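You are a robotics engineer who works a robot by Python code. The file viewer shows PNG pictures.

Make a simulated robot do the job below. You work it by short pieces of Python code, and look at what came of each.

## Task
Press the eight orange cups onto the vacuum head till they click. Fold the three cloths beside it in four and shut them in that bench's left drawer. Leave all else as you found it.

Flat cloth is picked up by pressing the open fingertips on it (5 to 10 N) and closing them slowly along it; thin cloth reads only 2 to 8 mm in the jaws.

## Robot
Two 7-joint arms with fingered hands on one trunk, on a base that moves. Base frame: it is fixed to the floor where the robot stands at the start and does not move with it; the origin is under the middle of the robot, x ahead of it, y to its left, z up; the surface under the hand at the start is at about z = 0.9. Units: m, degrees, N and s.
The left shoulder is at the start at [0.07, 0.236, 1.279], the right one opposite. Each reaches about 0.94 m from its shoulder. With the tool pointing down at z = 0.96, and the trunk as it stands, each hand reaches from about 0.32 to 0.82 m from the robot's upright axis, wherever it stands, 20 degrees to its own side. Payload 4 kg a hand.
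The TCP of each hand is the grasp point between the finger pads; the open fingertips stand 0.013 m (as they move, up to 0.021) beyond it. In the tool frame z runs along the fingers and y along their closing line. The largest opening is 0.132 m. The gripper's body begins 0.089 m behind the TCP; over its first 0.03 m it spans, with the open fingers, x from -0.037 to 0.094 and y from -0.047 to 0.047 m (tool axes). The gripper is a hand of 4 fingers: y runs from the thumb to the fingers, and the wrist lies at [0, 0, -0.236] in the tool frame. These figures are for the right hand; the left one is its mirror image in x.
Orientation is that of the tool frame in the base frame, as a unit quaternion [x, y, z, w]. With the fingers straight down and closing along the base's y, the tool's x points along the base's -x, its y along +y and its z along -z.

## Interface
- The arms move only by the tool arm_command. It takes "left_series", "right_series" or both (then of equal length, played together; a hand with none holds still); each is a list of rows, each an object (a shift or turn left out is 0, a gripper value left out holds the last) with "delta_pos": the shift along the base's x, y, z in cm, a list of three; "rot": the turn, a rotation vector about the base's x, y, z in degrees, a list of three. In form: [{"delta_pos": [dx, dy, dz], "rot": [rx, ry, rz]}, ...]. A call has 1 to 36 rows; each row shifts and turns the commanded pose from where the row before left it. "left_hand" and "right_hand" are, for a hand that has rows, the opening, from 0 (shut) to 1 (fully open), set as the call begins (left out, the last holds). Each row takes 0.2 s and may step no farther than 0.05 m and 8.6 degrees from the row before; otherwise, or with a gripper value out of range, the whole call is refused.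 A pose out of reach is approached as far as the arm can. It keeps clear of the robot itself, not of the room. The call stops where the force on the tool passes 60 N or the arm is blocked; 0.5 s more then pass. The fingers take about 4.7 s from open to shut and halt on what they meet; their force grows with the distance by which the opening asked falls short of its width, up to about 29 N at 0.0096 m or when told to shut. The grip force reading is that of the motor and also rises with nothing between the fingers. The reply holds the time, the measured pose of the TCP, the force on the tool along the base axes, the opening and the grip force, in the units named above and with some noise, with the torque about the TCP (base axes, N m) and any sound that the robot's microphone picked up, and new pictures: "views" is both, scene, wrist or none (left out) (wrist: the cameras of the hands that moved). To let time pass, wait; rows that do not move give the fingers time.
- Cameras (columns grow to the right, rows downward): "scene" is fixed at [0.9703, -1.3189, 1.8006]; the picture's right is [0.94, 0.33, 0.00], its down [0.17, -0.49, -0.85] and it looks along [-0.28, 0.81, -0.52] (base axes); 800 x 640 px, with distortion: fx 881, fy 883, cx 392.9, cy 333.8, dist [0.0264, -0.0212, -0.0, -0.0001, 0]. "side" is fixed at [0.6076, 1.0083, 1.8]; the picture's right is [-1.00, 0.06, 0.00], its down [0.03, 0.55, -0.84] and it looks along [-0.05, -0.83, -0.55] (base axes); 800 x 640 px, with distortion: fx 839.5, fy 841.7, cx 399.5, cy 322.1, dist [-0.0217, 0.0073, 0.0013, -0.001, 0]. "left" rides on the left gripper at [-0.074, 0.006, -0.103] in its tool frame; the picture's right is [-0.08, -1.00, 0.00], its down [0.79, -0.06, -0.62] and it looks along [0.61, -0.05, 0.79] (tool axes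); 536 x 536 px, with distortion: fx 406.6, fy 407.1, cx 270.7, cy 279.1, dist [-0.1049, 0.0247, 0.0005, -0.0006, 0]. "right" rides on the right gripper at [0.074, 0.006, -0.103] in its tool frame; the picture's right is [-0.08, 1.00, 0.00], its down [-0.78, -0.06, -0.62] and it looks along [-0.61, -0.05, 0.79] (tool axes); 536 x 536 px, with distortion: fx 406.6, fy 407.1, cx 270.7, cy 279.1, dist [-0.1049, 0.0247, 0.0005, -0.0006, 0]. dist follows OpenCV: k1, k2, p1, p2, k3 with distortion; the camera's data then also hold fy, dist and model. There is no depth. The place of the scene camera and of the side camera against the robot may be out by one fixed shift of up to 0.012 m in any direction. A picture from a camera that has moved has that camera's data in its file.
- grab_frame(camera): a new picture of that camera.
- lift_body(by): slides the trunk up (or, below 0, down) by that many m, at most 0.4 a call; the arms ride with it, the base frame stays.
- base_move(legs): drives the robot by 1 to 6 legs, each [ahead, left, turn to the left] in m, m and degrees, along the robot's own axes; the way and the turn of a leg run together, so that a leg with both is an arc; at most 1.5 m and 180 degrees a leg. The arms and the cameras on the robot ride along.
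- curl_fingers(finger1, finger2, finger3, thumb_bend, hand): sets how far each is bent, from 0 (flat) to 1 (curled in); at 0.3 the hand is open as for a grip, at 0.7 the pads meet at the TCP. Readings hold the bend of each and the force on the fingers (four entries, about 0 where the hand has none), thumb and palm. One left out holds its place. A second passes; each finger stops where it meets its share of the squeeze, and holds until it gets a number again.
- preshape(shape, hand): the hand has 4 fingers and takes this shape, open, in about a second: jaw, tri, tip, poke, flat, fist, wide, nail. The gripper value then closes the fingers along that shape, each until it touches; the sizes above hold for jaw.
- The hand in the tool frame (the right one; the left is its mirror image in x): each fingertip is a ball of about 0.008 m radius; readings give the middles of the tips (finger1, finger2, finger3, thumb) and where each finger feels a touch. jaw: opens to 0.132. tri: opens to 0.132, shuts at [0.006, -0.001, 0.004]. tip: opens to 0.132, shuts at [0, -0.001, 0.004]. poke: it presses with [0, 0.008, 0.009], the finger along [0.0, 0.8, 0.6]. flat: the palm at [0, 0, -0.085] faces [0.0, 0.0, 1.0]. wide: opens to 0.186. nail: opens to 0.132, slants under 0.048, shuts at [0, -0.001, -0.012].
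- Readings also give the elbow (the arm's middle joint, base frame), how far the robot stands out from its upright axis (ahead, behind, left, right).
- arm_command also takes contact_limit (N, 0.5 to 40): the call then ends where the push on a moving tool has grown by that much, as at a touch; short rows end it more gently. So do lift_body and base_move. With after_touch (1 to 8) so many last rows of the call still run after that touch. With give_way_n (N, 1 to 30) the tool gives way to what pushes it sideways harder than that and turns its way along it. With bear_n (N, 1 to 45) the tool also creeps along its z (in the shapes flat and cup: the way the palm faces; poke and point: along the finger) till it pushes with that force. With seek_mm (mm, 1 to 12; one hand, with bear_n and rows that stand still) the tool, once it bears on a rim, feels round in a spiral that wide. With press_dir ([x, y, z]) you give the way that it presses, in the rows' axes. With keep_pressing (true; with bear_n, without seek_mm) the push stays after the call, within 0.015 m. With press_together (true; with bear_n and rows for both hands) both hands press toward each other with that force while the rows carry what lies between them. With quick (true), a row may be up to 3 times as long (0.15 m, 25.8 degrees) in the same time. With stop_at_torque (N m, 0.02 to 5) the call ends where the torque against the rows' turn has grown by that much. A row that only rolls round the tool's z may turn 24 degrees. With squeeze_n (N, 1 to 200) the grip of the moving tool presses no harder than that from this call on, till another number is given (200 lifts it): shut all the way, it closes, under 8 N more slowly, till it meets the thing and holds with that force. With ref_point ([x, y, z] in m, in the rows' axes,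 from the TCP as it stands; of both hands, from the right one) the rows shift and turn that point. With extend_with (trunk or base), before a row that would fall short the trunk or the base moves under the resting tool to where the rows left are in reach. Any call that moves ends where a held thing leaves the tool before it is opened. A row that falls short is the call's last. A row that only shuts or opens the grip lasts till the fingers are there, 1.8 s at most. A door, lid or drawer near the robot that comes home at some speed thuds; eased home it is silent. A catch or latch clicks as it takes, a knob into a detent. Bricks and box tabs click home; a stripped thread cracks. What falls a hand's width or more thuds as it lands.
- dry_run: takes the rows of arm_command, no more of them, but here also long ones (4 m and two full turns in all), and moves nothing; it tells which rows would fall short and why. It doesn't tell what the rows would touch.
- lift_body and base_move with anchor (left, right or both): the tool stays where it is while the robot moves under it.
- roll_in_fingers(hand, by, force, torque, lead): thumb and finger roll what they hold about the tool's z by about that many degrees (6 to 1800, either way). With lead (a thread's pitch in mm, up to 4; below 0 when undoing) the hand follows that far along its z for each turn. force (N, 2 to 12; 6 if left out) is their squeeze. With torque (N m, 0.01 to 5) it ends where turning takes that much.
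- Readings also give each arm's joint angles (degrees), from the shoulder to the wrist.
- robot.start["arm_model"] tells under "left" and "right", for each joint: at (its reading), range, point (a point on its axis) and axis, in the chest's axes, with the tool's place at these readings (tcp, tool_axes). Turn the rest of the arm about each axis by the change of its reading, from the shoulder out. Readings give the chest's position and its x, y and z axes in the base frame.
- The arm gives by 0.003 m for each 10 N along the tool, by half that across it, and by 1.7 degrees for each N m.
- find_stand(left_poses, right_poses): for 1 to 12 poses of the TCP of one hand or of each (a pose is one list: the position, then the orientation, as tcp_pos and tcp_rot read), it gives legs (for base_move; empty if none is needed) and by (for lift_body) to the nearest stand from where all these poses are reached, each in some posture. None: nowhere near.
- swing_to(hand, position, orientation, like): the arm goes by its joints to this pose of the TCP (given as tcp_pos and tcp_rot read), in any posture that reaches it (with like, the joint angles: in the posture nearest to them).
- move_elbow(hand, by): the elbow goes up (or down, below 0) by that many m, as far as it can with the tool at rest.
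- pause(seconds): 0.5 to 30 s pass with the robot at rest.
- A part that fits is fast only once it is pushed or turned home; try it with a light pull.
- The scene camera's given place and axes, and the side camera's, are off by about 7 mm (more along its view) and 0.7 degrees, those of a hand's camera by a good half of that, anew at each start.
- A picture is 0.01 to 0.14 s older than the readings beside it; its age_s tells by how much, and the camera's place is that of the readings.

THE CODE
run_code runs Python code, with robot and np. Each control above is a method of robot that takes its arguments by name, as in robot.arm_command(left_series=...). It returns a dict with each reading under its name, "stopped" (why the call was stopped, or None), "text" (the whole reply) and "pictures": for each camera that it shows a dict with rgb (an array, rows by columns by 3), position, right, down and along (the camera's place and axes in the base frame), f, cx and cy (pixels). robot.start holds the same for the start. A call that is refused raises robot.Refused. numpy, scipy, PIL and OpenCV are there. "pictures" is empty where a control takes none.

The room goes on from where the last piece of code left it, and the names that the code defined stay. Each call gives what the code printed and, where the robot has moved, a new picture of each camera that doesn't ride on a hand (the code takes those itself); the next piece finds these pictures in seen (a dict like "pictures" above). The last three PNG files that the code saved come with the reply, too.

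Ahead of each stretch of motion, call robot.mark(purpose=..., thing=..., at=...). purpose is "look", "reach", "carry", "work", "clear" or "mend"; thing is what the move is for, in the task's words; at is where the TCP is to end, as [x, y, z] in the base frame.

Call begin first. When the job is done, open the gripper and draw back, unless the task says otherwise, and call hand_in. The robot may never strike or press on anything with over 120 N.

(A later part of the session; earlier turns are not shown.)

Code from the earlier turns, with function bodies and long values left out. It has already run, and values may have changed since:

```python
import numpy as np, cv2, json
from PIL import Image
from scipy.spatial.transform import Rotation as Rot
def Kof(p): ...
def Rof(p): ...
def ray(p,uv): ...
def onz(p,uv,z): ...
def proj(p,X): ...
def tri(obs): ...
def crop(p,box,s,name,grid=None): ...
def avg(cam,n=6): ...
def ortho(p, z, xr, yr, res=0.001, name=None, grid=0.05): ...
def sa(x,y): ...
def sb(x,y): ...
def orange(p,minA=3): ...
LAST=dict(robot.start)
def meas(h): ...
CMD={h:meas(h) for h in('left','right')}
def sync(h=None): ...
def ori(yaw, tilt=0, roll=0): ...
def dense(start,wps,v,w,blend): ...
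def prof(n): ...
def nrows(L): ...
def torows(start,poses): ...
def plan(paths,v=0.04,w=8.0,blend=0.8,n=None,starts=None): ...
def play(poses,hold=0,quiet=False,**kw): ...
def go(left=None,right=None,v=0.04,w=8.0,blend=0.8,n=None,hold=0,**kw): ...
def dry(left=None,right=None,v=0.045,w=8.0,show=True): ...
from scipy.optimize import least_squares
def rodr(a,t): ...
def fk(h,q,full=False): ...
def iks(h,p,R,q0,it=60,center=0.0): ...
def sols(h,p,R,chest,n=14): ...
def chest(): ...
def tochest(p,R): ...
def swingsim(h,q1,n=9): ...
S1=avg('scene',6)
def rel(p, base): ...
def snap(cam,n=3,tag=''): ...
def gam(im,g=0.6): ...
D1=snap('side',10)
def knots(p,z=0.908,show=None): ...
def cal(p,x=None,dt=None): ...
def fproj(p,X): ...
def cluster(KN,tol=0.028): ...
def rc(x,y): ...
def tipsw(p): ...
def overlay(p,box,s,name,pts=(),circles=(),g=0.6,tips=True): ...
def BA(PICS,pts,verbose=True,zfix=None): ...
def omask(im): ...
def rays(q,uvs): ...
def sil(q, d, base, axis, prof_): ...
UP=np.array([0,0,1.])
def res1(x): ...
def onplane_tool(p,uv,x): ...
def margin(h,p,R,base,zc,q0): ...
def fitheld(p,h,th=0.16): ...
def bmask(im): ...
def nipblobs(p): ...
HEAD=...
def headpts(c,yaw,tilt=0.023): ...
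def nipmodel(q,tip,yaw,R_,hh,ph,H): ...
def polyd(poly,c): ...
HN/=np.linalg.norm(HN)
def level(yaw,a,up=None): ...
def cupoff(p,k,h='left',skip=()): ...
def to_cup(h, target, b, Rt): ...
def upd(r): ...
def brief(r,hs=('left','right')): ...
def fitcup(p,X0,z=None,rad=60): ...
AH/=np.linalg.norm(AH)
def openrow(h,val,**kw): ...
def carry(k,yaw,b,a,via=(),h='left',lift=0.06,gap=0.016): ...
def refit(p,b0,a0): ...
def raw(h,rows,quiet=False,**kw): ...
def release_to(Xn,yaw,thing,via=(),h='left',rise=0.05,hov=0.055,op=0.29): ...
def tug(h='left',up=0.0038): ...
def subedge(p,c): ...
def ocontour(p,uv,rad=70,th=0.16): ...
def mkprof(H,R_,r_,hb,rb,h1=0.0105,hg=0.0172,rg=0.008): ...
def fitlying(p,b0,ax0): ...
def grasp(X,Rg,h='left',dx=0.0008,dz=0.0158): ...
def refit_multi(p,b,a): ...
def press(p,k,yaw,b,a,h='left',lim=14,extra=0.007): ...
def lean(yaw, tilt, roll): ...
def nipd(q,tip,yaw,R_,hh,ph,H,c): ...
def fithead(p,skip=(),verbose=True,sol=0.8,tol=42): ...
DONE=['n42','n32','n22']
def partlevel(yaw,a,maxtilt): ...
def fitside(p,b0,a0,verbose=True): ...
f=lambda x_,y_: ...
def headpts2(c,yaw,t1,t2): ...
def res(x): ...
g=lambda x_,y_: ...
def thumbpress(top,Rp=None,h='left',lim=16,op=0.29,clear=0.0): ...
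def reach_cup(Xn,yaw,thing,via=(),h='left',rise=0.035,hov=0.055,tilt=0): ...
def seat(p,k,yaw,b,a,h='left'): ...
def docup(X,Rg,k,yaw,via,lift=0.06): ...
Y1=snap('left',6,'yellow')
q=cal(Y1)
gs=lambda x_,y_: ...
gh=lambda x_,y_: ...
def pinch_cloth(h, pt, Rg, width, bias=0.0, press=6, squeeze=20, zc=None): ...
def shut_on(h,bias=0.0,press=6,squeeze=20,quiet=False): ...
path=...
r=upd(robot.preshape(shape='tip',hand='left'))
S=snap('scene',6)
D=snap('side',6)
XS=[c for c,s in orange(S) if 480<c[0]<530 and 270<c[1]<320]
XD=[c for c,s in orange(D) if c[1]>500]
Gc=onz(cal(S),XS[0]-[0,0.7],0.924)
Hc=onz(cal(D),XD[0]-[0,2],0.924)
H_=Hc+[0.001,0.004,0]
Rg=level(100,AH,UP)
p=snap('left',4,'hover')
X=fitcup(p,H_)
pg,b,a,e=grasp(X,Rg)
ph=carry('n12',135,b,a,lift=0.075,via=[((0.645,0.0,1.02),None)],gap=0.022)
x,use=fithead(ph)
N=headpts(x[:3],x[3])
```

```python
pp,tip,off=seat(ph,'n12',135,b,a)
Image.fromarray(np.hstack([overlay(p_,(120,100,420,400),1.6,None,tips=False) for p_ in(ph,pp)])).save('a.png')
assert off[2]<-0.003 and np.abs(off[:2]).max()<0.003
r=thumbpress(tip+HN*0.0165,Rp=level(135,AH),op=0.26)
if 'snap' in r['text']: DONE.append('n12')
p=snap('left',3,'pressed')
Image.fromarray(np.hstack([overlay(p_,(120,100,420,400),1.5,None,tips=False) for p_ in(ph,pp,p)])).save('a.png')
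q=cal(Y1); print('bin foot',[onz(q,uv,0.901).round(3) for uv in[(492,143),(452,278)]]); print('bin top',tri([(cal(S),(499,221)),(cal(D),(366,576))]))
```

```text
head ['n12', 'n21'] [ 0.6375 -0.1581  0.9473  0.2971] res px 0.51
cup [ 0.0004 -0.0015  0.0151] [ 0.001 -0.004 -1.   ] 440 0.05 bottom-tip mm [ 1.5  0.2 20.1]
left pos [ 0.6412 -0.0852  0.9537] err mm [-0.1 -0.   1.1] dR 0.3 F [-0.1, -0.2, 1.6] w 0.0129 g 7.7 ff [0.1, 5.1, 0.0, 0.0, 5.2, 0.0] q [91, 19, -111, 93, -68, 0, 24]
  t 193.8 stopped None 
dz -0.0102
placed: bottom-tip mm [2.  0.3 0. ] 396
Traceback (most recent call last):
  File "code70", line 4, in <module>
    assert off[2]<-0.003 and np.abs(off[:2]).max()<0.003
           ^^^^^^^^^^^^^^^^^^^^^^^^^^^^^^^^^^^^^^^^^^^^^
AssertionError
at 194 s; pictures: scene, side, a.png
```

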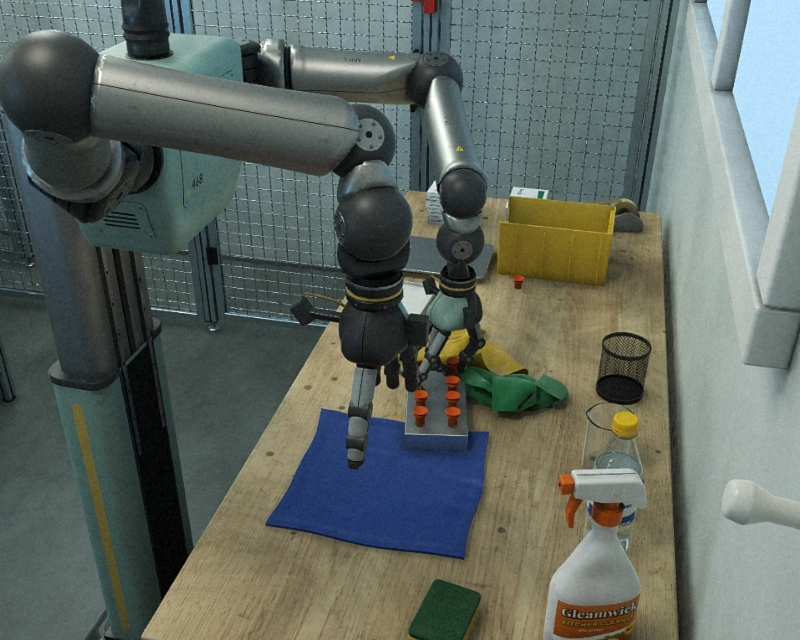

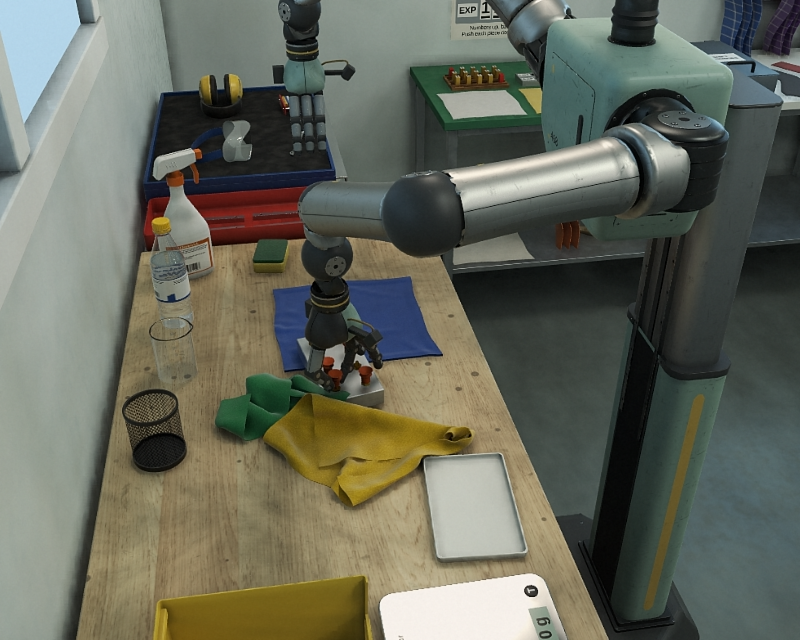

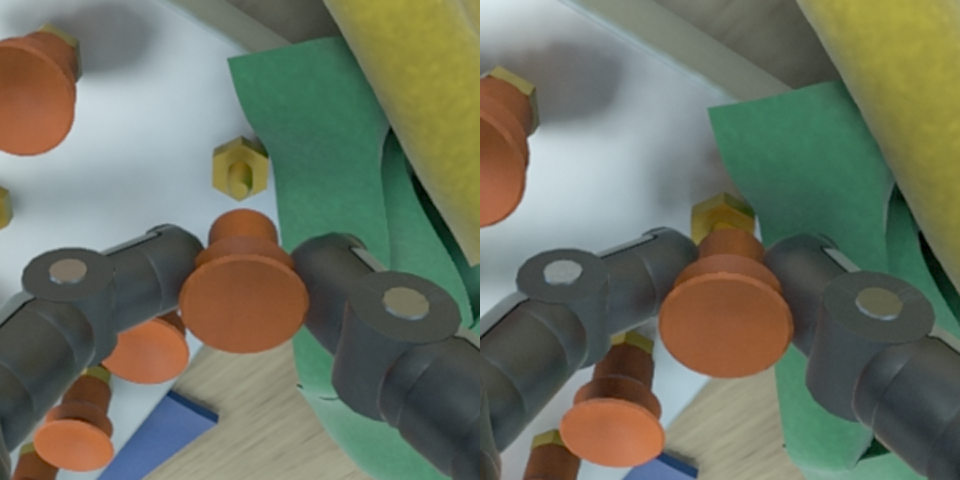

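```python
pp=snap('left',8,'placed'); b2,a2,nk,e=refit_multi(pp,b,a); b2,a2,nk,e=refit(pp,b2,a2); P_,R_=pp['tcp']; print(b2.round(4),a2.round(3),nk,e,LAST['left_touch'])
q=cal(pp); bot=P_+R_.apply(b2)
c=overlay(pp,(220,200,330,300),9,None,pts=[tip,bot],tips=False,circles=[(bot,0.0074)])
f=lambda uv:((uv-[220,200]+.5)*9-.5).round().astype(np.int32)
t=HEAD['yaw']+np.arange(6)*np.pi/3; hx=np.stack([np.cos(t),np.sin(t),0*t],1)*HEAD['R']
for dz in(0.012,0.012-HEAD['hh']): cv2.polylines(c,[f(fproj(q,tip+hx-HN*dz))],True,(255,0,0),1)
Image.fromarray(c).save('a.png'); print((bot-tip)*1000)
X11=fitcup(ph,headpts(HEAD['c'],HEAD['yaw'])['n11']+[0,0,0.015]); print((X11-headpts(HEAD['c'],HEAD['yaw'])['n11'])*1000)
```

```text
[ 0.0012 -0.003   0.0082] [-0.046  0.051 -0.998] 394 0.04300688028527691 [None, [-0.0011, 0.0052, 0.0046], None, [0.0001, -0.0088, 0.0035]]
[2.01306893 0.31698268 0.01704789]
cup at [ 0.5924 -0.1001  0.9368] res 0.029 vs guess mm [ 0.  -0.4 -1.3]
[ 0.03345637 -0.39557133 -9.2745868 ]
at 194 s; pictures: a.png
```

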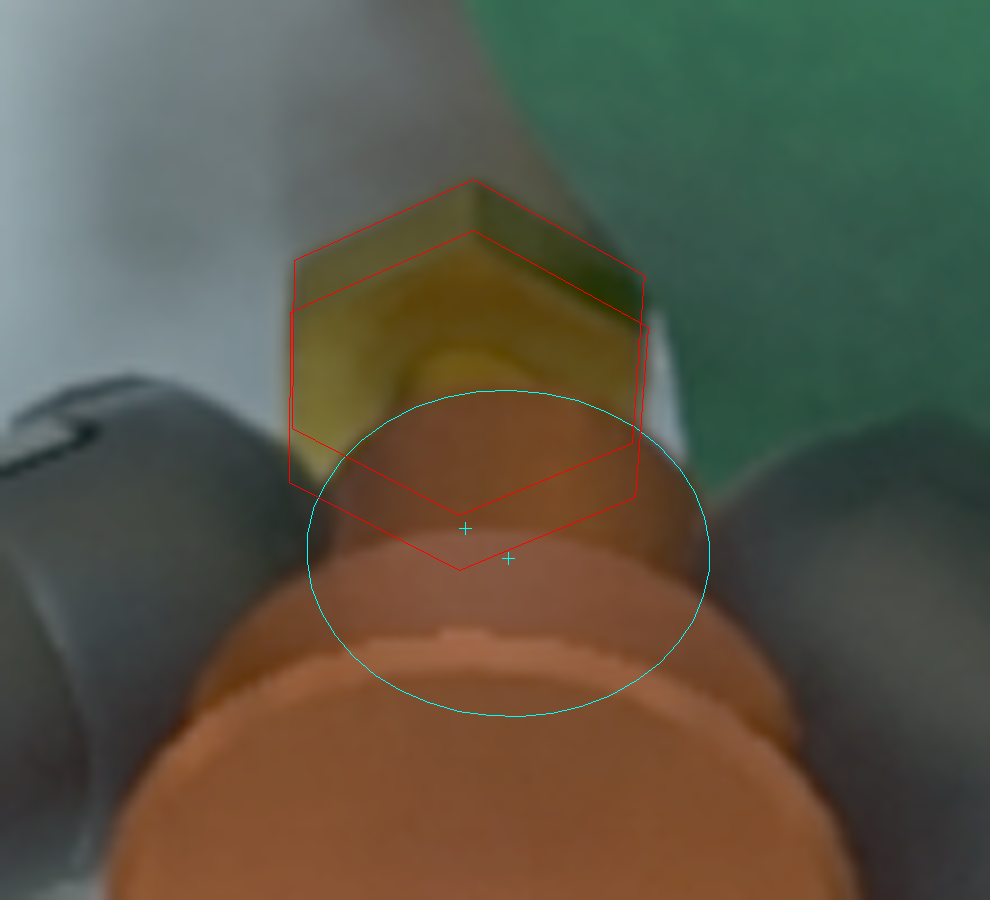

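```python
robot.mark(purpose='mend',thing='centre the orange cup on its nipple',at=(CMD['left'][0]+[-0.002,0,-0.006]).round(3).tolist())
Rt=level(135,a2); t=CMD['left'][0]+(tip-bot)+R_.apply(b2)-Rt.apply(b2)
go(left=[(CMD['left'][0]+HN*0.002,None),(t+HN*0.002,Rt)],n=2,quiet=True)
z0=meas('left')[0][2]
r=raw('left',[{'delta_pos':list(-HN*0.15)}]*5,contact_limit=3); print(meas('left')[0][2]-z0)
pp=snap('left',4,'placed'); b2,a2,nk,e=refit(pp,b2,a2); P_,R_=pp['tcp']; off=P_+R_.apply(b2)-tip; print((off*1000).round(1),nk)
overlay(pp,(120,100,420,400),2,'a.png',tips=False)
assert off[2]<-0.003 and np.abs(off[:2]).max()<0.003
r=thumbpress(tip+HN*0.0165,Rp=level(135,AH),op=0.26)
if 'snap' in r['text']: DONE.append('n12')
p=snap('left',3,'pressed')
Image.fromarray(np.hstack([overlay(p_,(120,100,420,400),2,None,tips=False) for p_ in(pp,p)])).save('a.png')
q=cal(Y1); print('bin foot',[onz(q,uv,0.901).round(3) for uv in[(492,143),(452,278)]]); print('bin top',tri([(cal(S),(499,221)),(cal(D),(366,576))]))
```

```text
left pos [ 0.64   -0.0857  0.9486] err mm [-0.4  0.1  0.8] dR 0.3 F [0.4, -0.5, 0.4] w 0.0126 g 7.2 ff [0.0, 5.1, 0.0, 0.0, 5.1, 0.1] q [90, 17, -112, 88, -68, 5, 22]
  t 195.8 stopped None 
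-0.007499999999999951
[ 0.4 -0.6 -5.4] 387
left pos [ 0.6226 -0.1019  0.9762] err mm [0. 0. 0.] dR 0.0 F [-0.7, 1.4, 6.0] w 0.0336 g 0.1 ff [0.0, 0.0, 0.1, 0.1, 6.0, 0.0] q [91, 20, -108, 95, -69, 4, 26]
  t 200.2 stopped stopped in row 7 (left hand): the force on the tool changed by as much as was asked; the commanded pose now lies on the row's line, as far along as the tool got heard: snap | stopped in row 7 (left hand): the force on the tool changed by as much as was asked; the commanded pose now lies on the row's line, as far along as the tool got
dz -0.005 [None, None, None, [0.0041, -0.0297, 0.0152]]
bin foot [array([0.609, 0.383, 0.901]), array([0.734, 0.394, 0.901])]
bin top (array([0.6055914 , 0.37809053, 1.02592214]), [0.0006, 0.0006])
at 200 s; pictures: scene, side, a.png
```

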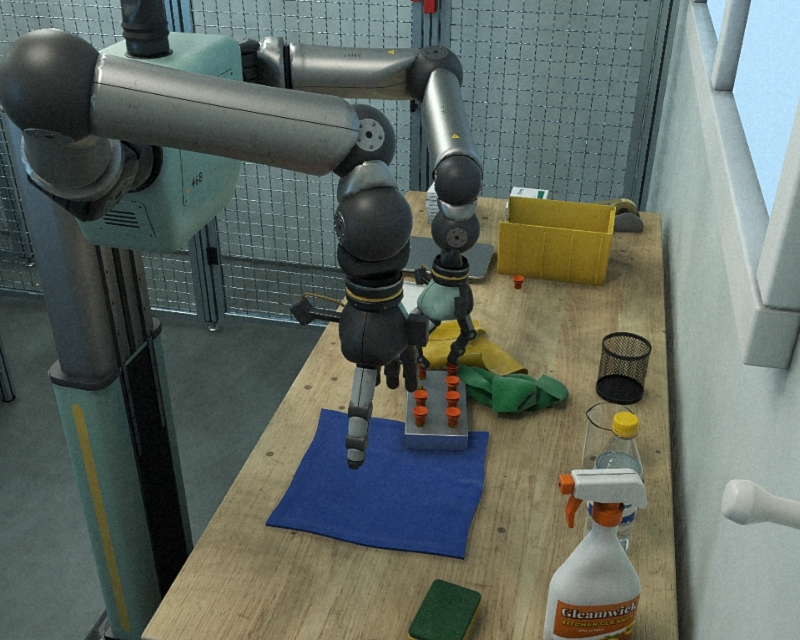

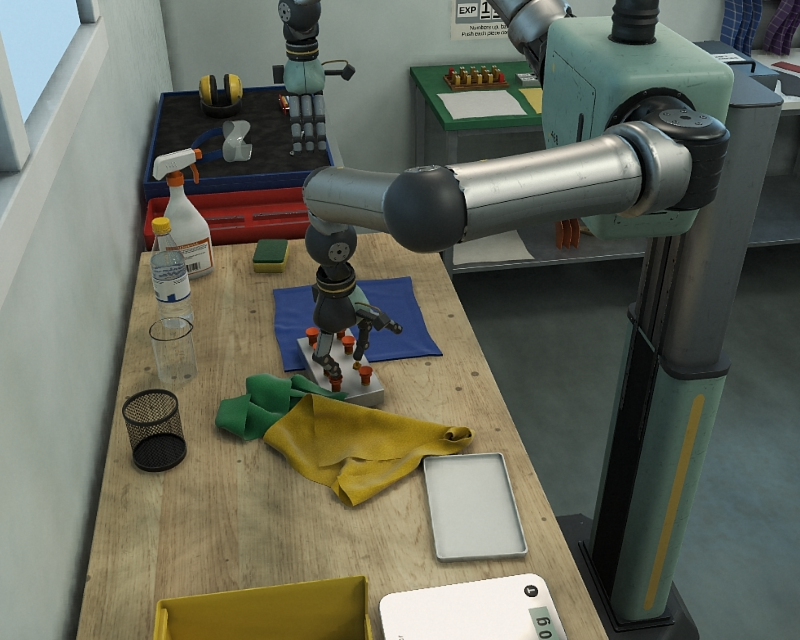

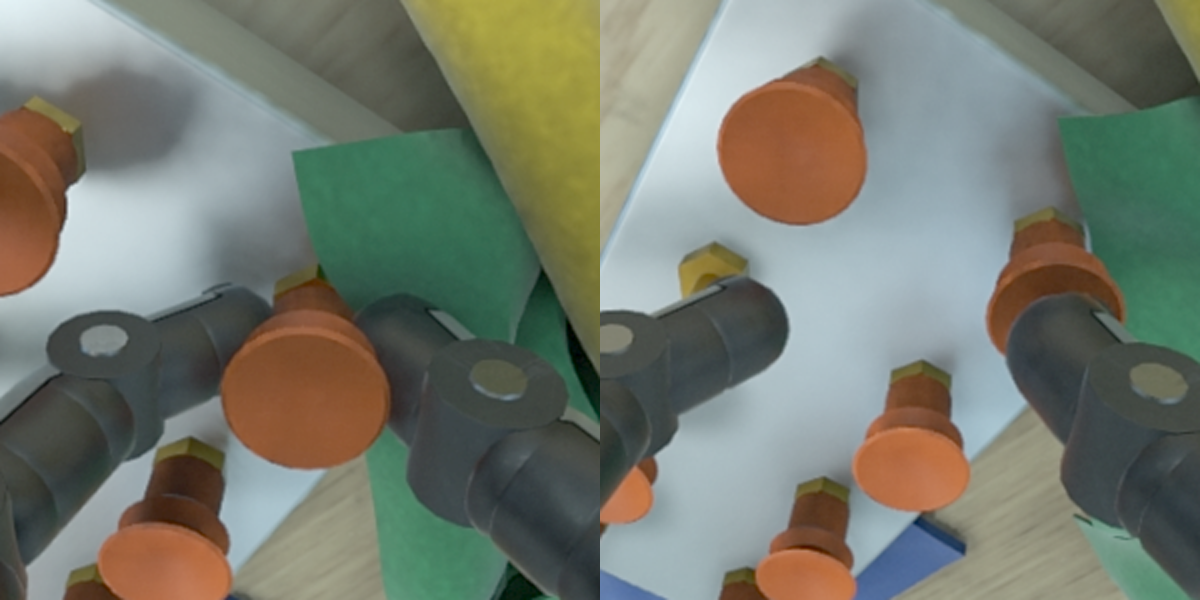

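```python
G_=np.array([0.662,0.334,0.924]); Rg=lean(260,6,3); P_=CMD['left'][0]
robot.mark(purpose='reach',thing='last orange cup, by the bin',at=[0.662,0.334,0.917])
path=[(P_+[0,0,0.04],None),((0.645,0.12,1.03),lean(200,3,3)),((0.66,0.29,0.99),Rg),((0.662,0.325,0.956),Rg)]
r=dry(left=path+[((0.662,0.334,0.915),Rg)],show=False); assert 'every row' in r['text'],r['text'][:300]
go(left=path,v=0.04,left_hand=0.29,hold=1)
p=snap('left',4,'hover'); X=fitcup(p,G_); overlay(p,(0,0,536,536),1.6,'a.png',circles=[(X+[0,0,0.023],0.012),(X,0.0073)])
```

```text
left pos [0.6614 0.3232 0.9542] err mm [0.6 1.8 1.8] dR 0.5 F [-0.2, 0.5, -0.1] w 0.0375 g 0.2 ff [0.0, 0.1, 0.1, 0.1, 0.0, 0.0] q [89, 58, -110, 79, -67, -4, 97]
  t 205.6 stopped None 
cup at [0.6586 0.337  0.901 ] res 0.026 vs guess mm [-3.4  3.   0. ]
at 206 s; pictures: scene, side, a.png
```

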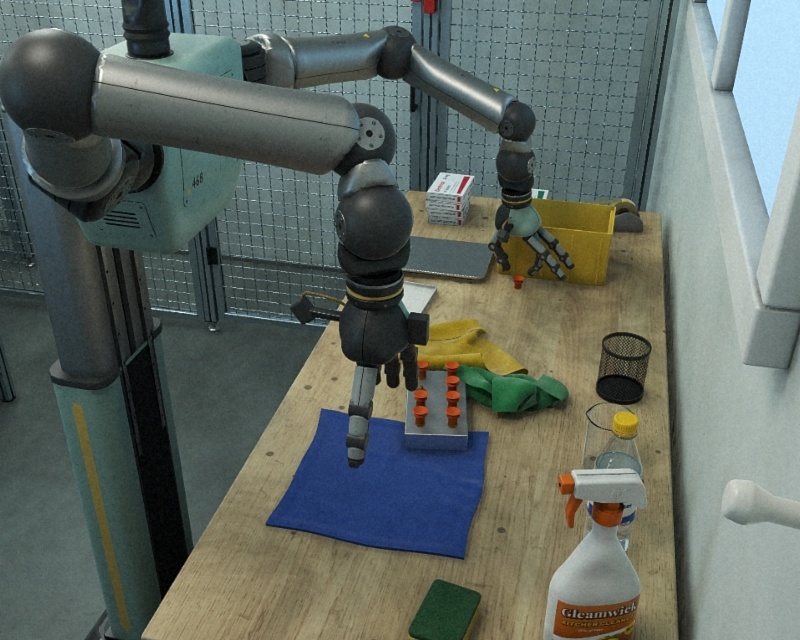

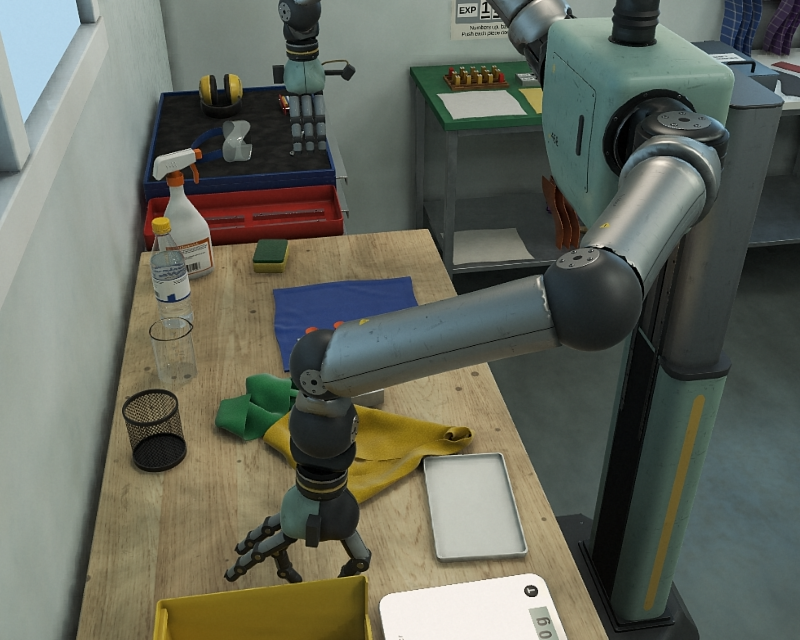

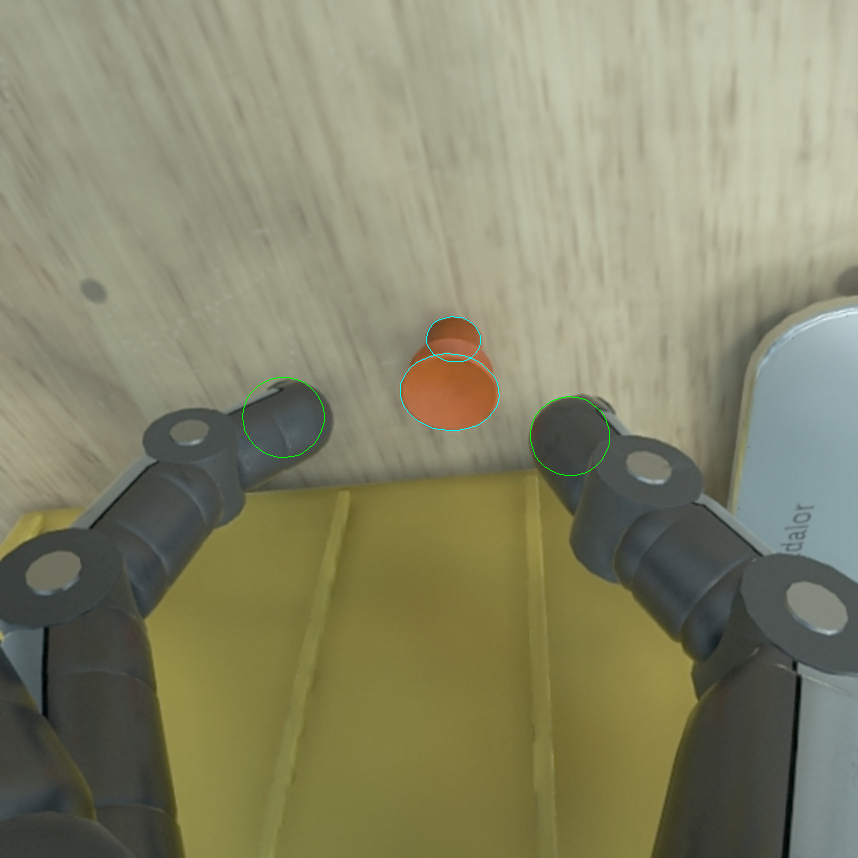

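```python
def fithead(p,skip=(),verbose=True,sol=0.8,tol=42):
    q=cal(p); bl=nipblobs(p); N=headpts(HEAD['c'],HEAD['yaw']); use={}
    for k,X in N.items():
        if k in skip or k in DONE or not bl: continue
        uv=fproj(q,X-[0,0,0.009])[0]; b=min(bl,key=lambda b:np.linalg.norm(b[0]-uv))
        if np.linalg.norm(b[0]-uv)<tol and b[3]>sol and b[2]>300:
            c=subedge(p,b[1])
            if len(c)>0.5*len(b[1]): use[k]=c[::4]
    def res(y):
        x=np.r_[HEAD['c']+np.r_[(y-1)*0.001,0],HEAD['yaw']]; N=headpts(x[:3],x[3])
        return np.concatenate([nipd(q,N[k],x[3],HEAD['R'],HEAD['hh'],0,HEAD['H'],c) for k,c in use.items()])
    s=least_squares(res,np.ones(2),loss='soft_l1',f_scale=0.5,diff_step=1e-3); s=least_squares(res,s.x,loss='cauchy',f_scale=0.5,diff_step=1e-3)
    x=np.r_[HEAD['c']+np.r_[(s.x-1)*0.001,0],HEAD['yaw']]
    if verbose: print('head',list(use),x.round(4),'res px',round(np.median(np.abs(s.fun)),2))
    return x,use
HEAD['yaw']=0.293
pg,b,a,e=grasp(X,Rg,dz=0.0160)
assert e<0.15 and 0.009<LAST['left_width']<0.02
ph=carry('n21',135,b,a,lift=0.03,via=[((0.655,0.29,0.99),None),((0.63,0.08,1.03),level(195,a))],gap=0.022)
x,use=fithead(ph); N=headpts(x[:3],x[3]); X11=fitcup(ph,N['n11']+[0,0,0.015]); print('n11 cup vs model',((X11-N['n11'])*1000).round(1))
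overlay(ph,(0,0,536,536),1.8,'a.png',pts=list(N.values()),tips=False)
```

```text
cup at [0.6585 0.3364 0.9015] res 0.039 vs guess mm [-0.1 -0.5  0.4]
pinch level in tool [-0.0001 -0.0012  0.0053] F [-0.1, 0.9, 0.6]
left pos [0.6593 0.3341 0.9168] err mm [1.1 2.3 2. ] dR 0.5 F [-0.2, 0.4, -0.2] w 0.0138 g 2.9 ff [0.0, 2.7, 0.0, 0.1, 2.7, 0.1] q [84, 57, -110, 75, -62, -3, 94]
  t 209.6 stopped None 
held [ 0.0013 -0.0022  0.0104] [ 0.084  0.081 -0.993] 0.035
left pos [ 0.6027 -0.1436  0.9782] err mm [0.9 1.4 1.3] dR 0.7 F [-0.4, -0.1, -0.7] w 0.0147 g 3.3 ff [0.0, 2.5, 0.0, 0.0, 2.6, 0.0] q [91, 20, -108, 102, -64, 0, 32]
  t 215.0 stopped None 
head ['n21'] [ 0.6378 -0.1579  0.9473  0.293 ] res px 0.37
cup at [ 0.5935 -0.0999  0.9372] res 0.033 vs guess mm [ 0.5 -0.6 -0.9]
n11 cup vs model [ 0.5 -0.6 -8.9]
at 215 s; pictures: scene, side, a.png
```

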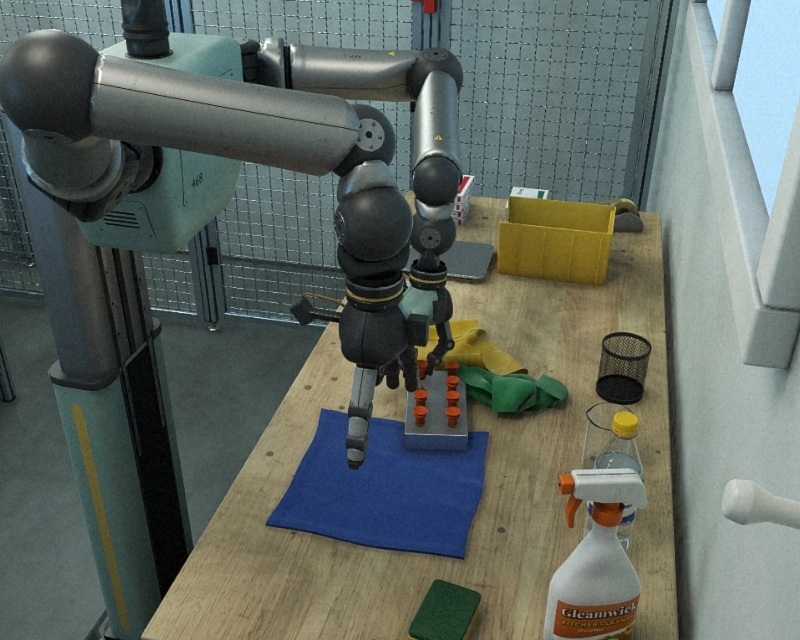

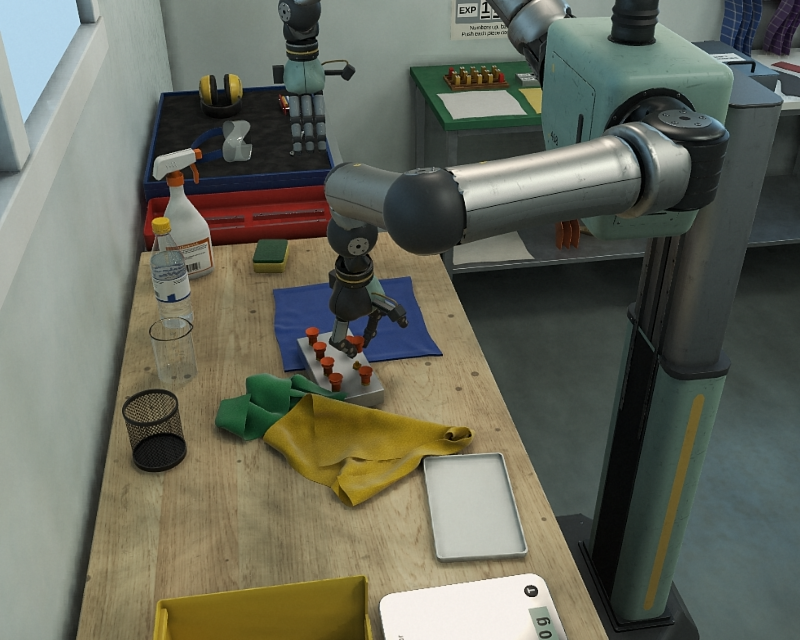

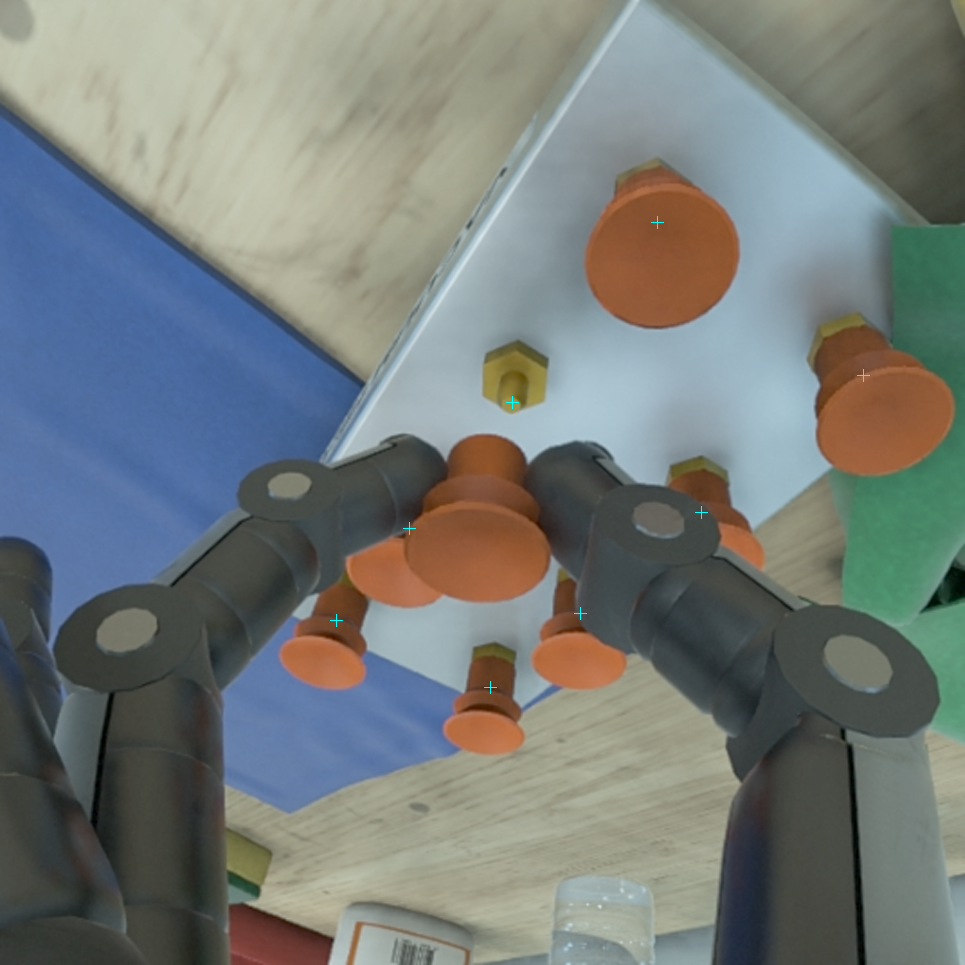

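```python
pp,tip,off=seat(ph,'n21',135,b,a)
Image.fromarray(np.hstack([overlay(p_,(120,100,420,400),1.6,None,tips=False) for p_ in(ph,pp)])).save('a.png')
assert off[2]<-0.003 and np.abs(off[:2]).max()<0.003
r=thumbpress(tip+HN*0.0165,Rp=level(135,AH),op=0.26)
if 'snap' in r['text']: DONE.append('n21')
p=snap('left',3,'pressed')
Image.fromarray(np.hstack([overlay(p_,(120,100,420,400),2,None,tips=False) for p_ in(pp,p)])).save('a.png'); print(DONE)
```

```text
head ['n21'] [ 0.6378 -0.1579  0.9473  0.293 ] res px 0.37
cup [ 0.0014 -0.0013  0.0106] [ 0.093  0.066 -0.993] 339 0.045 bottom-tip mm [-1.8 -1.9 20.6]
left pos [ 0.6042 -0.1425  0.9505] err mm [0.9 1.9 1.3] dR 0.9 F [0.7, -0.6, 0.4] w 0.0147 g 3.0 ff [0.0, 2.3, 0.1, 0.0, 2.5, 0.0] q [88, 20, -109, 100, -62, -4, 30]
  t 217.2 stopped None 
dz -0.0091
placed: bottom-tip mm [-0.2 -0.7 -6.1] 326
left pos [ 0.5866 -0.1634  0.9775] err mm [0. 0. 0.] dR 0.0 F [0.1, -0.1, 4.7] w 0.0345 g 0.1 ff [0.0, 0.0, 0.0, 0.0, 4.7, 0.1] q [91, 13, -108, 99, -68, 2, 35]
  t 222.5 stopped stopped in row 7 (left hand): the force on the tool changed by as much as was asked; the commanded pose now lies on the row's line, as far along as the tool got heard: snap | stopped in row 7 (left hand): the force on the tool changed by as much as was asked; the commanded pose now lies on the row's line, as far along as the tool got
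dz -0.0046 [None, None, None, [0.002, -0.0302, 0.0139]]
['n42', 'n32', 'n22', 'n11', 'n41', 'n31', 'n12', 'n21']
at 223 s; pictures: scene, side, a.png
```

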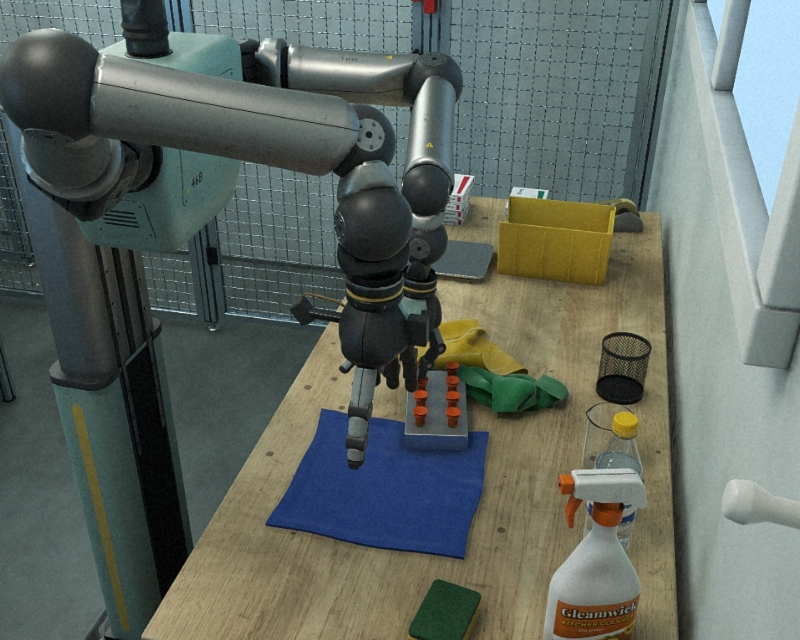

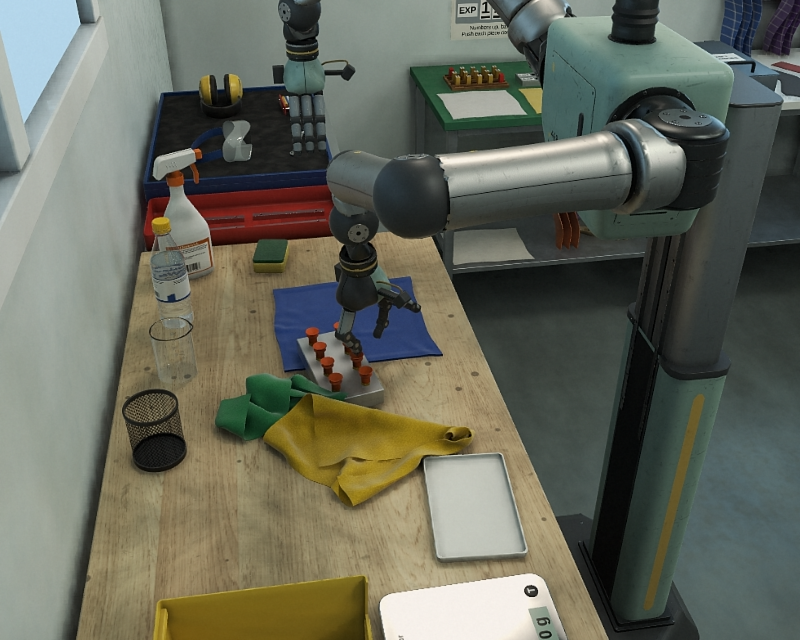

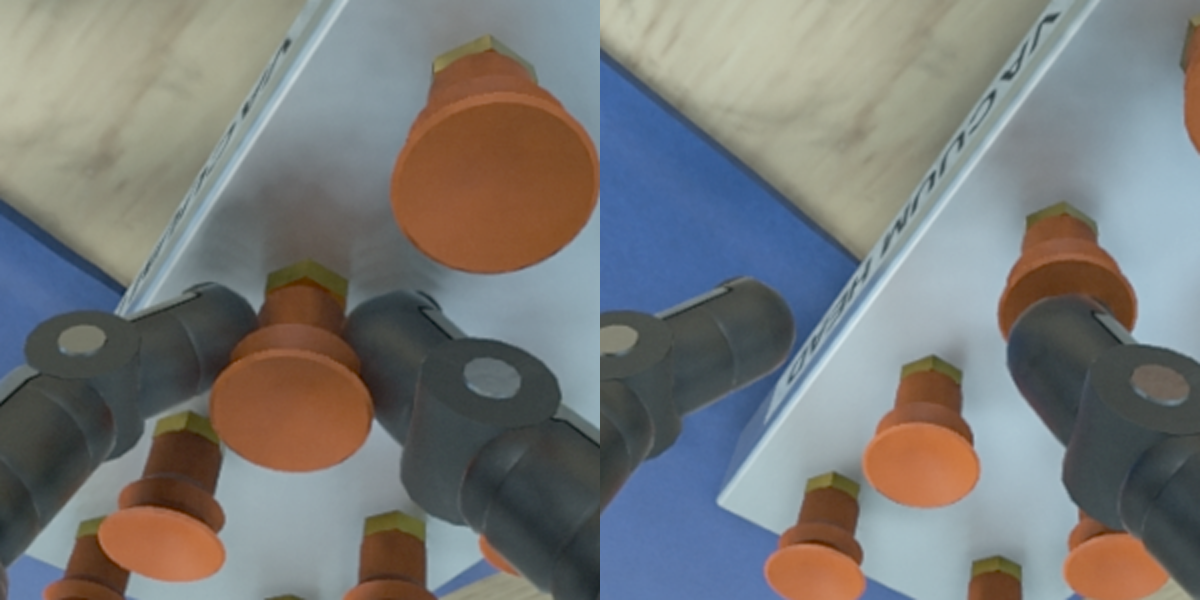

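```python
D=snap('side',8); qd=cal(D)
BC=dict(nl=onz(cal(D1),(442,354.5),0.903),fl=onz(cal(D1),(284.5,371),0.903),fr=onz(cal(D1),(274,289),0.903),nr=onz(cal(D1),(410.5,277.5),0.903))
print({k:v.round(3) for k,v in BC.items()})
print([onz(cal(S1),uv,0.903).round(3) for uv in[(321,409),(488,432),(464,558),(267,524)]])
print('sponge',[onz(cal(D1),uv,0.901).round(3) for uv in[(254,272),(283,272)]],'bench end',[onz(cal(D1),uv,0.901).round(3) for uv in[(430,230),(345,235)]])
for tg in[(0.62,-0.46,1.10),(0.60,-0.46,1.06)]:
    p_,R_=tochest(tg,ori(96)); q_,e,m=iks('right',p_,R_,[100,45,-120,100,-70,10,-30],60,1.0); print(q_.round(0),e,m); swingsim('right',q_)
```

```text
{'nl': array([ 0.448, -0.217,  0.903]), 'fl': array([ 0.733, -0.188,  0.903]), 'fr': array([ 0.767, -0.472,  0.903]), 'nr': array([ 0.483, -0.497,  0.903])}
[array([ 0.447, -0.214,  0.903]), array([ 0.732, -0.181,  0.903]), array([ 0.77 , -0.465,  0.903]), array([ 0.485, -0.496,  0.903])]
sponge [array([ 0.814, -0.549,  0.901]), array([ 0.752, -0.544,  0.901])] bench end [array([ 0.42 , -0.713,  0.901]), array([ 0.617, -0.703,  0.901])]
[ 122.   54. -127.  117.  -73.   12.  -32.] 3.6294959812779344e-16 10.93577075274247
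    [ 0.676 -0.567  1.2  ] z-axis [-0.01 -0.   -1.  ] elbow [ 0.4  -0.66  1.57]
    [ 0.632 -0.665  1.207] z-axis [ 0.06  0.03 -1.  ] elbow [ 0.33 -0.71  1.56]
    [ 0.588 -0.7    1.171] z-axis [ 0.09  0.14 -0.99] elbow [ 0.27 -0.75  1.51]
    [ 0.569 -0.671  1.117] z-axis [ 0.1   0.28 -0.95] elbow [ 0.25 -0.77  1.45]
    [ 0.574 -0.6    1.074] z-axis [ 0.06  0.41 -0.91] elbow [ 0.27 -0.77  1.39]
    [ 0.587 -0.516  1.057] z-axis [-0.01  0.47 -0.89] elbow [ 0.32 -0.76  1.36]
    [ 0.595 -0.451  1.059] z-axis [-0.07  0.41 -0.91] elbow [ 0.38 -0.74  1.37]
    [ 0.603 -0.429  1.072] z-axis [-0.08  0.25 -0.97] elbow [ 0.43 -0.71  1.41]
    [ 0.62 -0.46  1.1 ] z-axis [ 0. -0. -1.] elbow [ 0.45 -0.67  1.49]
[ 117.   56. -126.  120.  -71.    6.  -30.] 4.61909673966314e-16 12.948870523372477
    [ 0.676 -0.567  1.2  ] z-axis [-0.01 -0.   -1.  ] elbow [ 0.4  -0.66  1.57]
    [ 0.632 -0.666  1.203] z-axis [ 0.05  0.01 -1.  ] elbow [ 0.33 -0.71  1.56]
    [ 0.586 -0.703  1.164] z-axis [ 0.08  0.11 -0.99] elbow [ 0.27 -0.74  1.51]
    [ 0.563 -0.678  1.107] z-axis [ 0.08  0.24 -0.97] elbow [ 0.25 -0.77  1.45]
    [ 0.563 -0.609  1.059] z-axis [ 0.05  0.36 -0.93] elbow [ 0.27 -0.77  1.39]
    [ 0.572 -0.527  1.036] z-axis [-0.01  0.41 -0.91] elbow [ 0.31 -0.76  1.36]
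    [ 0.579 -0.46   1.032] z-axis [-0.06  0.37 -0.92] elbow [ 0.37 -0.74  1.36]
    [ 0.585 -0.435  1.039] z-axis [-0.07  0.23 -0.97] elbow [ 0.42 -0.71  1.4 ]
    [ 0.6  -0.46  1.06] z-axis [ 0. -0. -1.] elbow [ 0.45 -0.68  1.46]
at 223 s; pictures: none, as the robot has not moved
```

```python
robot.mark(purpose='reach',thing='vacuum head, to lift it off the blue cloth',at=[0.638,-0.158,0.921])
hc=np.r_[HEAD['c'][:2],0]; hy=np.degrees(HEAD['yaw']); Rh=ori(90+hy)
go(left=[(CMD['left'][0]+[0,0,0.03],None),(hc+[0,0,1.015],Rh)],v=0.03,quiet=True); sync('left')
r=upd(robot.preshape(shape='jaw',hand='left'))
robot.mark(purpose='reach',thing='blue cloth',at=[0.623,-0.455,0.916])
tg=(0.623,-0.455,1.07); p_,R_=tochest(tg,ori(96)); q_,e,m=iks('right',p_,R_,[100,45,-120,100,-70,10,-30],60,1.0)
r=upd(robot.swing_to(hand='right',position=list(tg),orientation=ori(96).as_quat().tolist(),like=q_.round(1).tolist())); sync(); brief(r)
pl=snap('left',3,'head hover'); pr=snap('right',3,'blue hover')
N=headpts(HEAD['c'],HEAD['yaw'])
Image.fromarray(np.hstack([overlay(pl,(0,0,536,536),1.2,None,pts=[v+HN*0.014 for v in N.values()]),overlay(pr,(0,0,536,536),1.2,None,pts=list(BC.values()))])).save('a.png')
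```

```text
left pos [ 0.6362 -0.1584  1.013 ] err mm [0. 0. 0.] dR 0.0 F [0.2, 0.1, 0.2] w 0.1314 g 0.1 ff [0.0, 0.1, 0.0, 0.0, 0.1, 0.0] q [99, 8, -112, 92, -69, 8, 5]
right pos [ 0.6233 -0.4547  1.0697] err mm [0. 0. 0.] dR 0.0 F [-0.3, -3.0, 0.6] w 0.132 g 0.1 ff [0.0, 0.0, 0.0, 0.1, 0.1, 0.0] q [116, 54, -123, 117, -73, 8, -32]
  t 231.7 stopped None
at 232 s; pictures: scene, side, a.png
```

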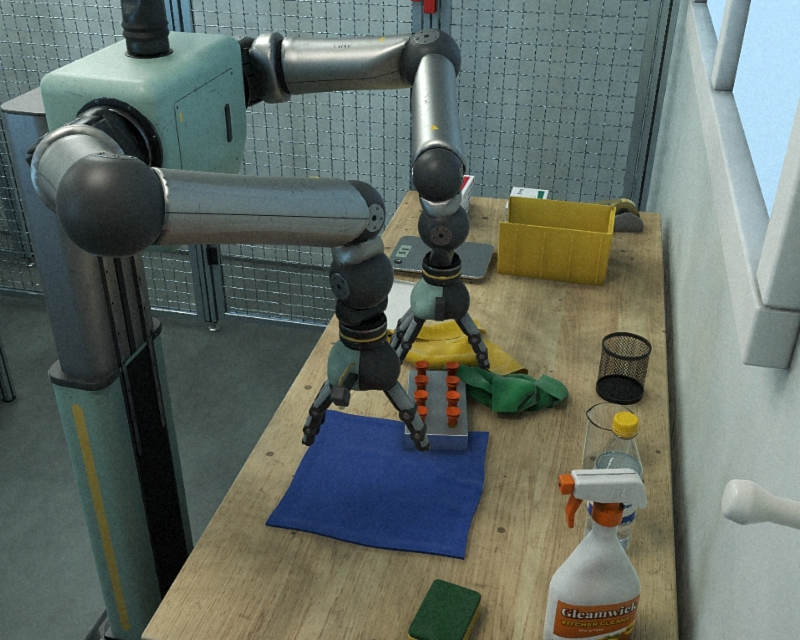

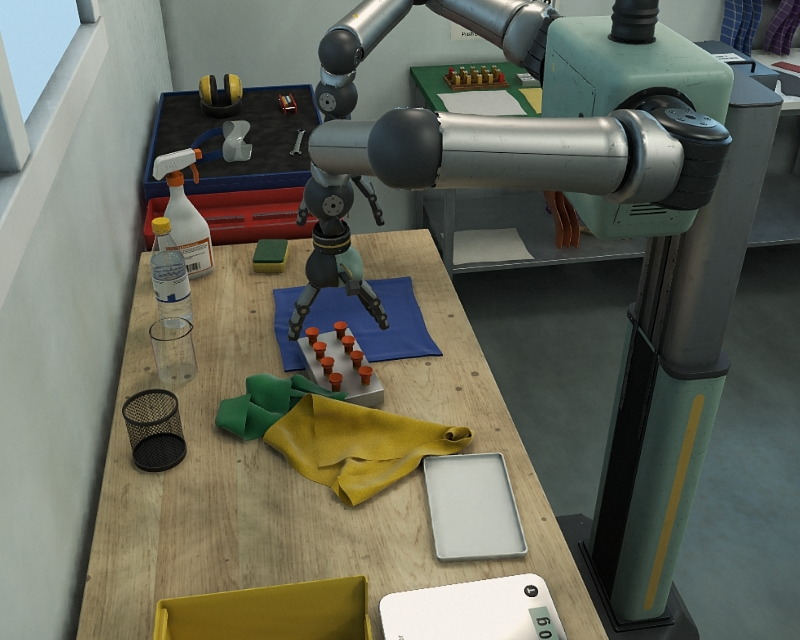

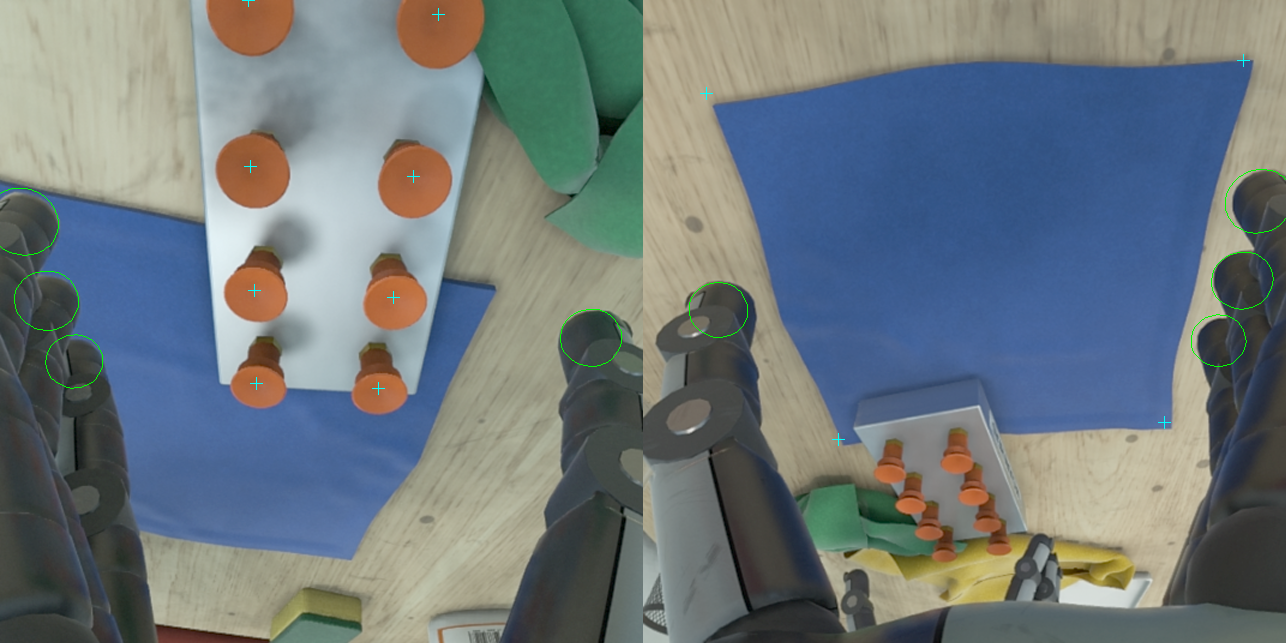

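```python
ey=np.array([np.sin(HEAD['yaw']),-np.cos(HEAD['yaw']),0]); ex=np.array([np.cos(HEAD['yaw']),np.sin(HEAD['yaw']),0])
gl=hc+ey*0.012+[0.0005,-0.001,0.9225]; gr=np.array([0.622,-0.458,0.926])
robot.mark(purpose='reach',thing='vacuum head and blue cloth',at=gl.round(3).tolist())
go(left=[(gl+[0,0,0.05],Rh),(gl,Rh)],right=[(gr,ori(96))],v=0.025,left_hand=0.9,squeeze_n=25)
r=go(left=[(None,None)],n=1,left_hand=0.0); 
p=snap('left',2,'head grip'); overlay(p,(0,0,536,536),1.2,'a.png',tips=False)
assert 0.09<LAST['left_width']<0.105
robot.mark(purpose='work',thing='tip the vacuum head up off the blue cloth',at=(gl+[0,0,0.006]).round(3).tolist())
piv=hc-ey*0.0945+[0,0,0.901]; Rr=Rot.from_rotvec(ex*np.radians(-3.0)); HG=CMD['left']
go(left=[(piv+Rr.apply(HG[0]-piv)+[0,0,0.002],Rr*HG[1])],n=3,hold=2)
p=snap('left',2,'head grip'); overlay(p,(0,0,536,536),1.2,'a.png',tips=False)
S=snap('scene',6); crop(S,(380,340,500,480),6,'b.png')
```

```text
left pos [ 0.6417 -0.171   0.9225] err mm [-0.3  0.4  0. ] dR 0.1 F [0.3, -0.1, 0.1] w 0.1182 g 0.0 ff [0.0, 0.1, 0.0, 0.0, 0.1, 0.0] q [89, 3, -117, 82, -63, 3, 2]
right pos [ 0.6215 -0.4585  0.9255] err mm [0.5 0.5 0.5] dR 0.3 F [-0.5, -3.4, 0.7] w 0.132 g 0.0 ff [0.0, 0.0, 0.1, 0.0, 0.0, 0.0] q [95, 51, -125, 107, -60, -6, -37]
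  t 233.8 stopped None 
left pos [ 0.6415 -0.1708  0.9228] err mm [-0.1  0.2 -0.3] dR 0.2 F [-0.9, -0.1, 0.2] w 0.096 g 25.1 ff [7.6, 7.3, 7.7, 0.1, 21.6, 0.1] q [89, 3, -117, 82, -63, 2, 2]
  t 235.9 stopped None 
left pos [ 0.6411 -0.1687  0.9264] err mm [-0.  -0.6  3.7] dR 0.2 F [-0.4, 0.9, -10.6] w 0.0945 g 25.1 ff [7.8, 7.4, 7.8, 0.0, 22.9, 0.0] q [89, 6, -116, 86, -61, 1, 2]
  t 236.9 stopped None
at 237 s; pictures: scene, side, a.png, b.png
```

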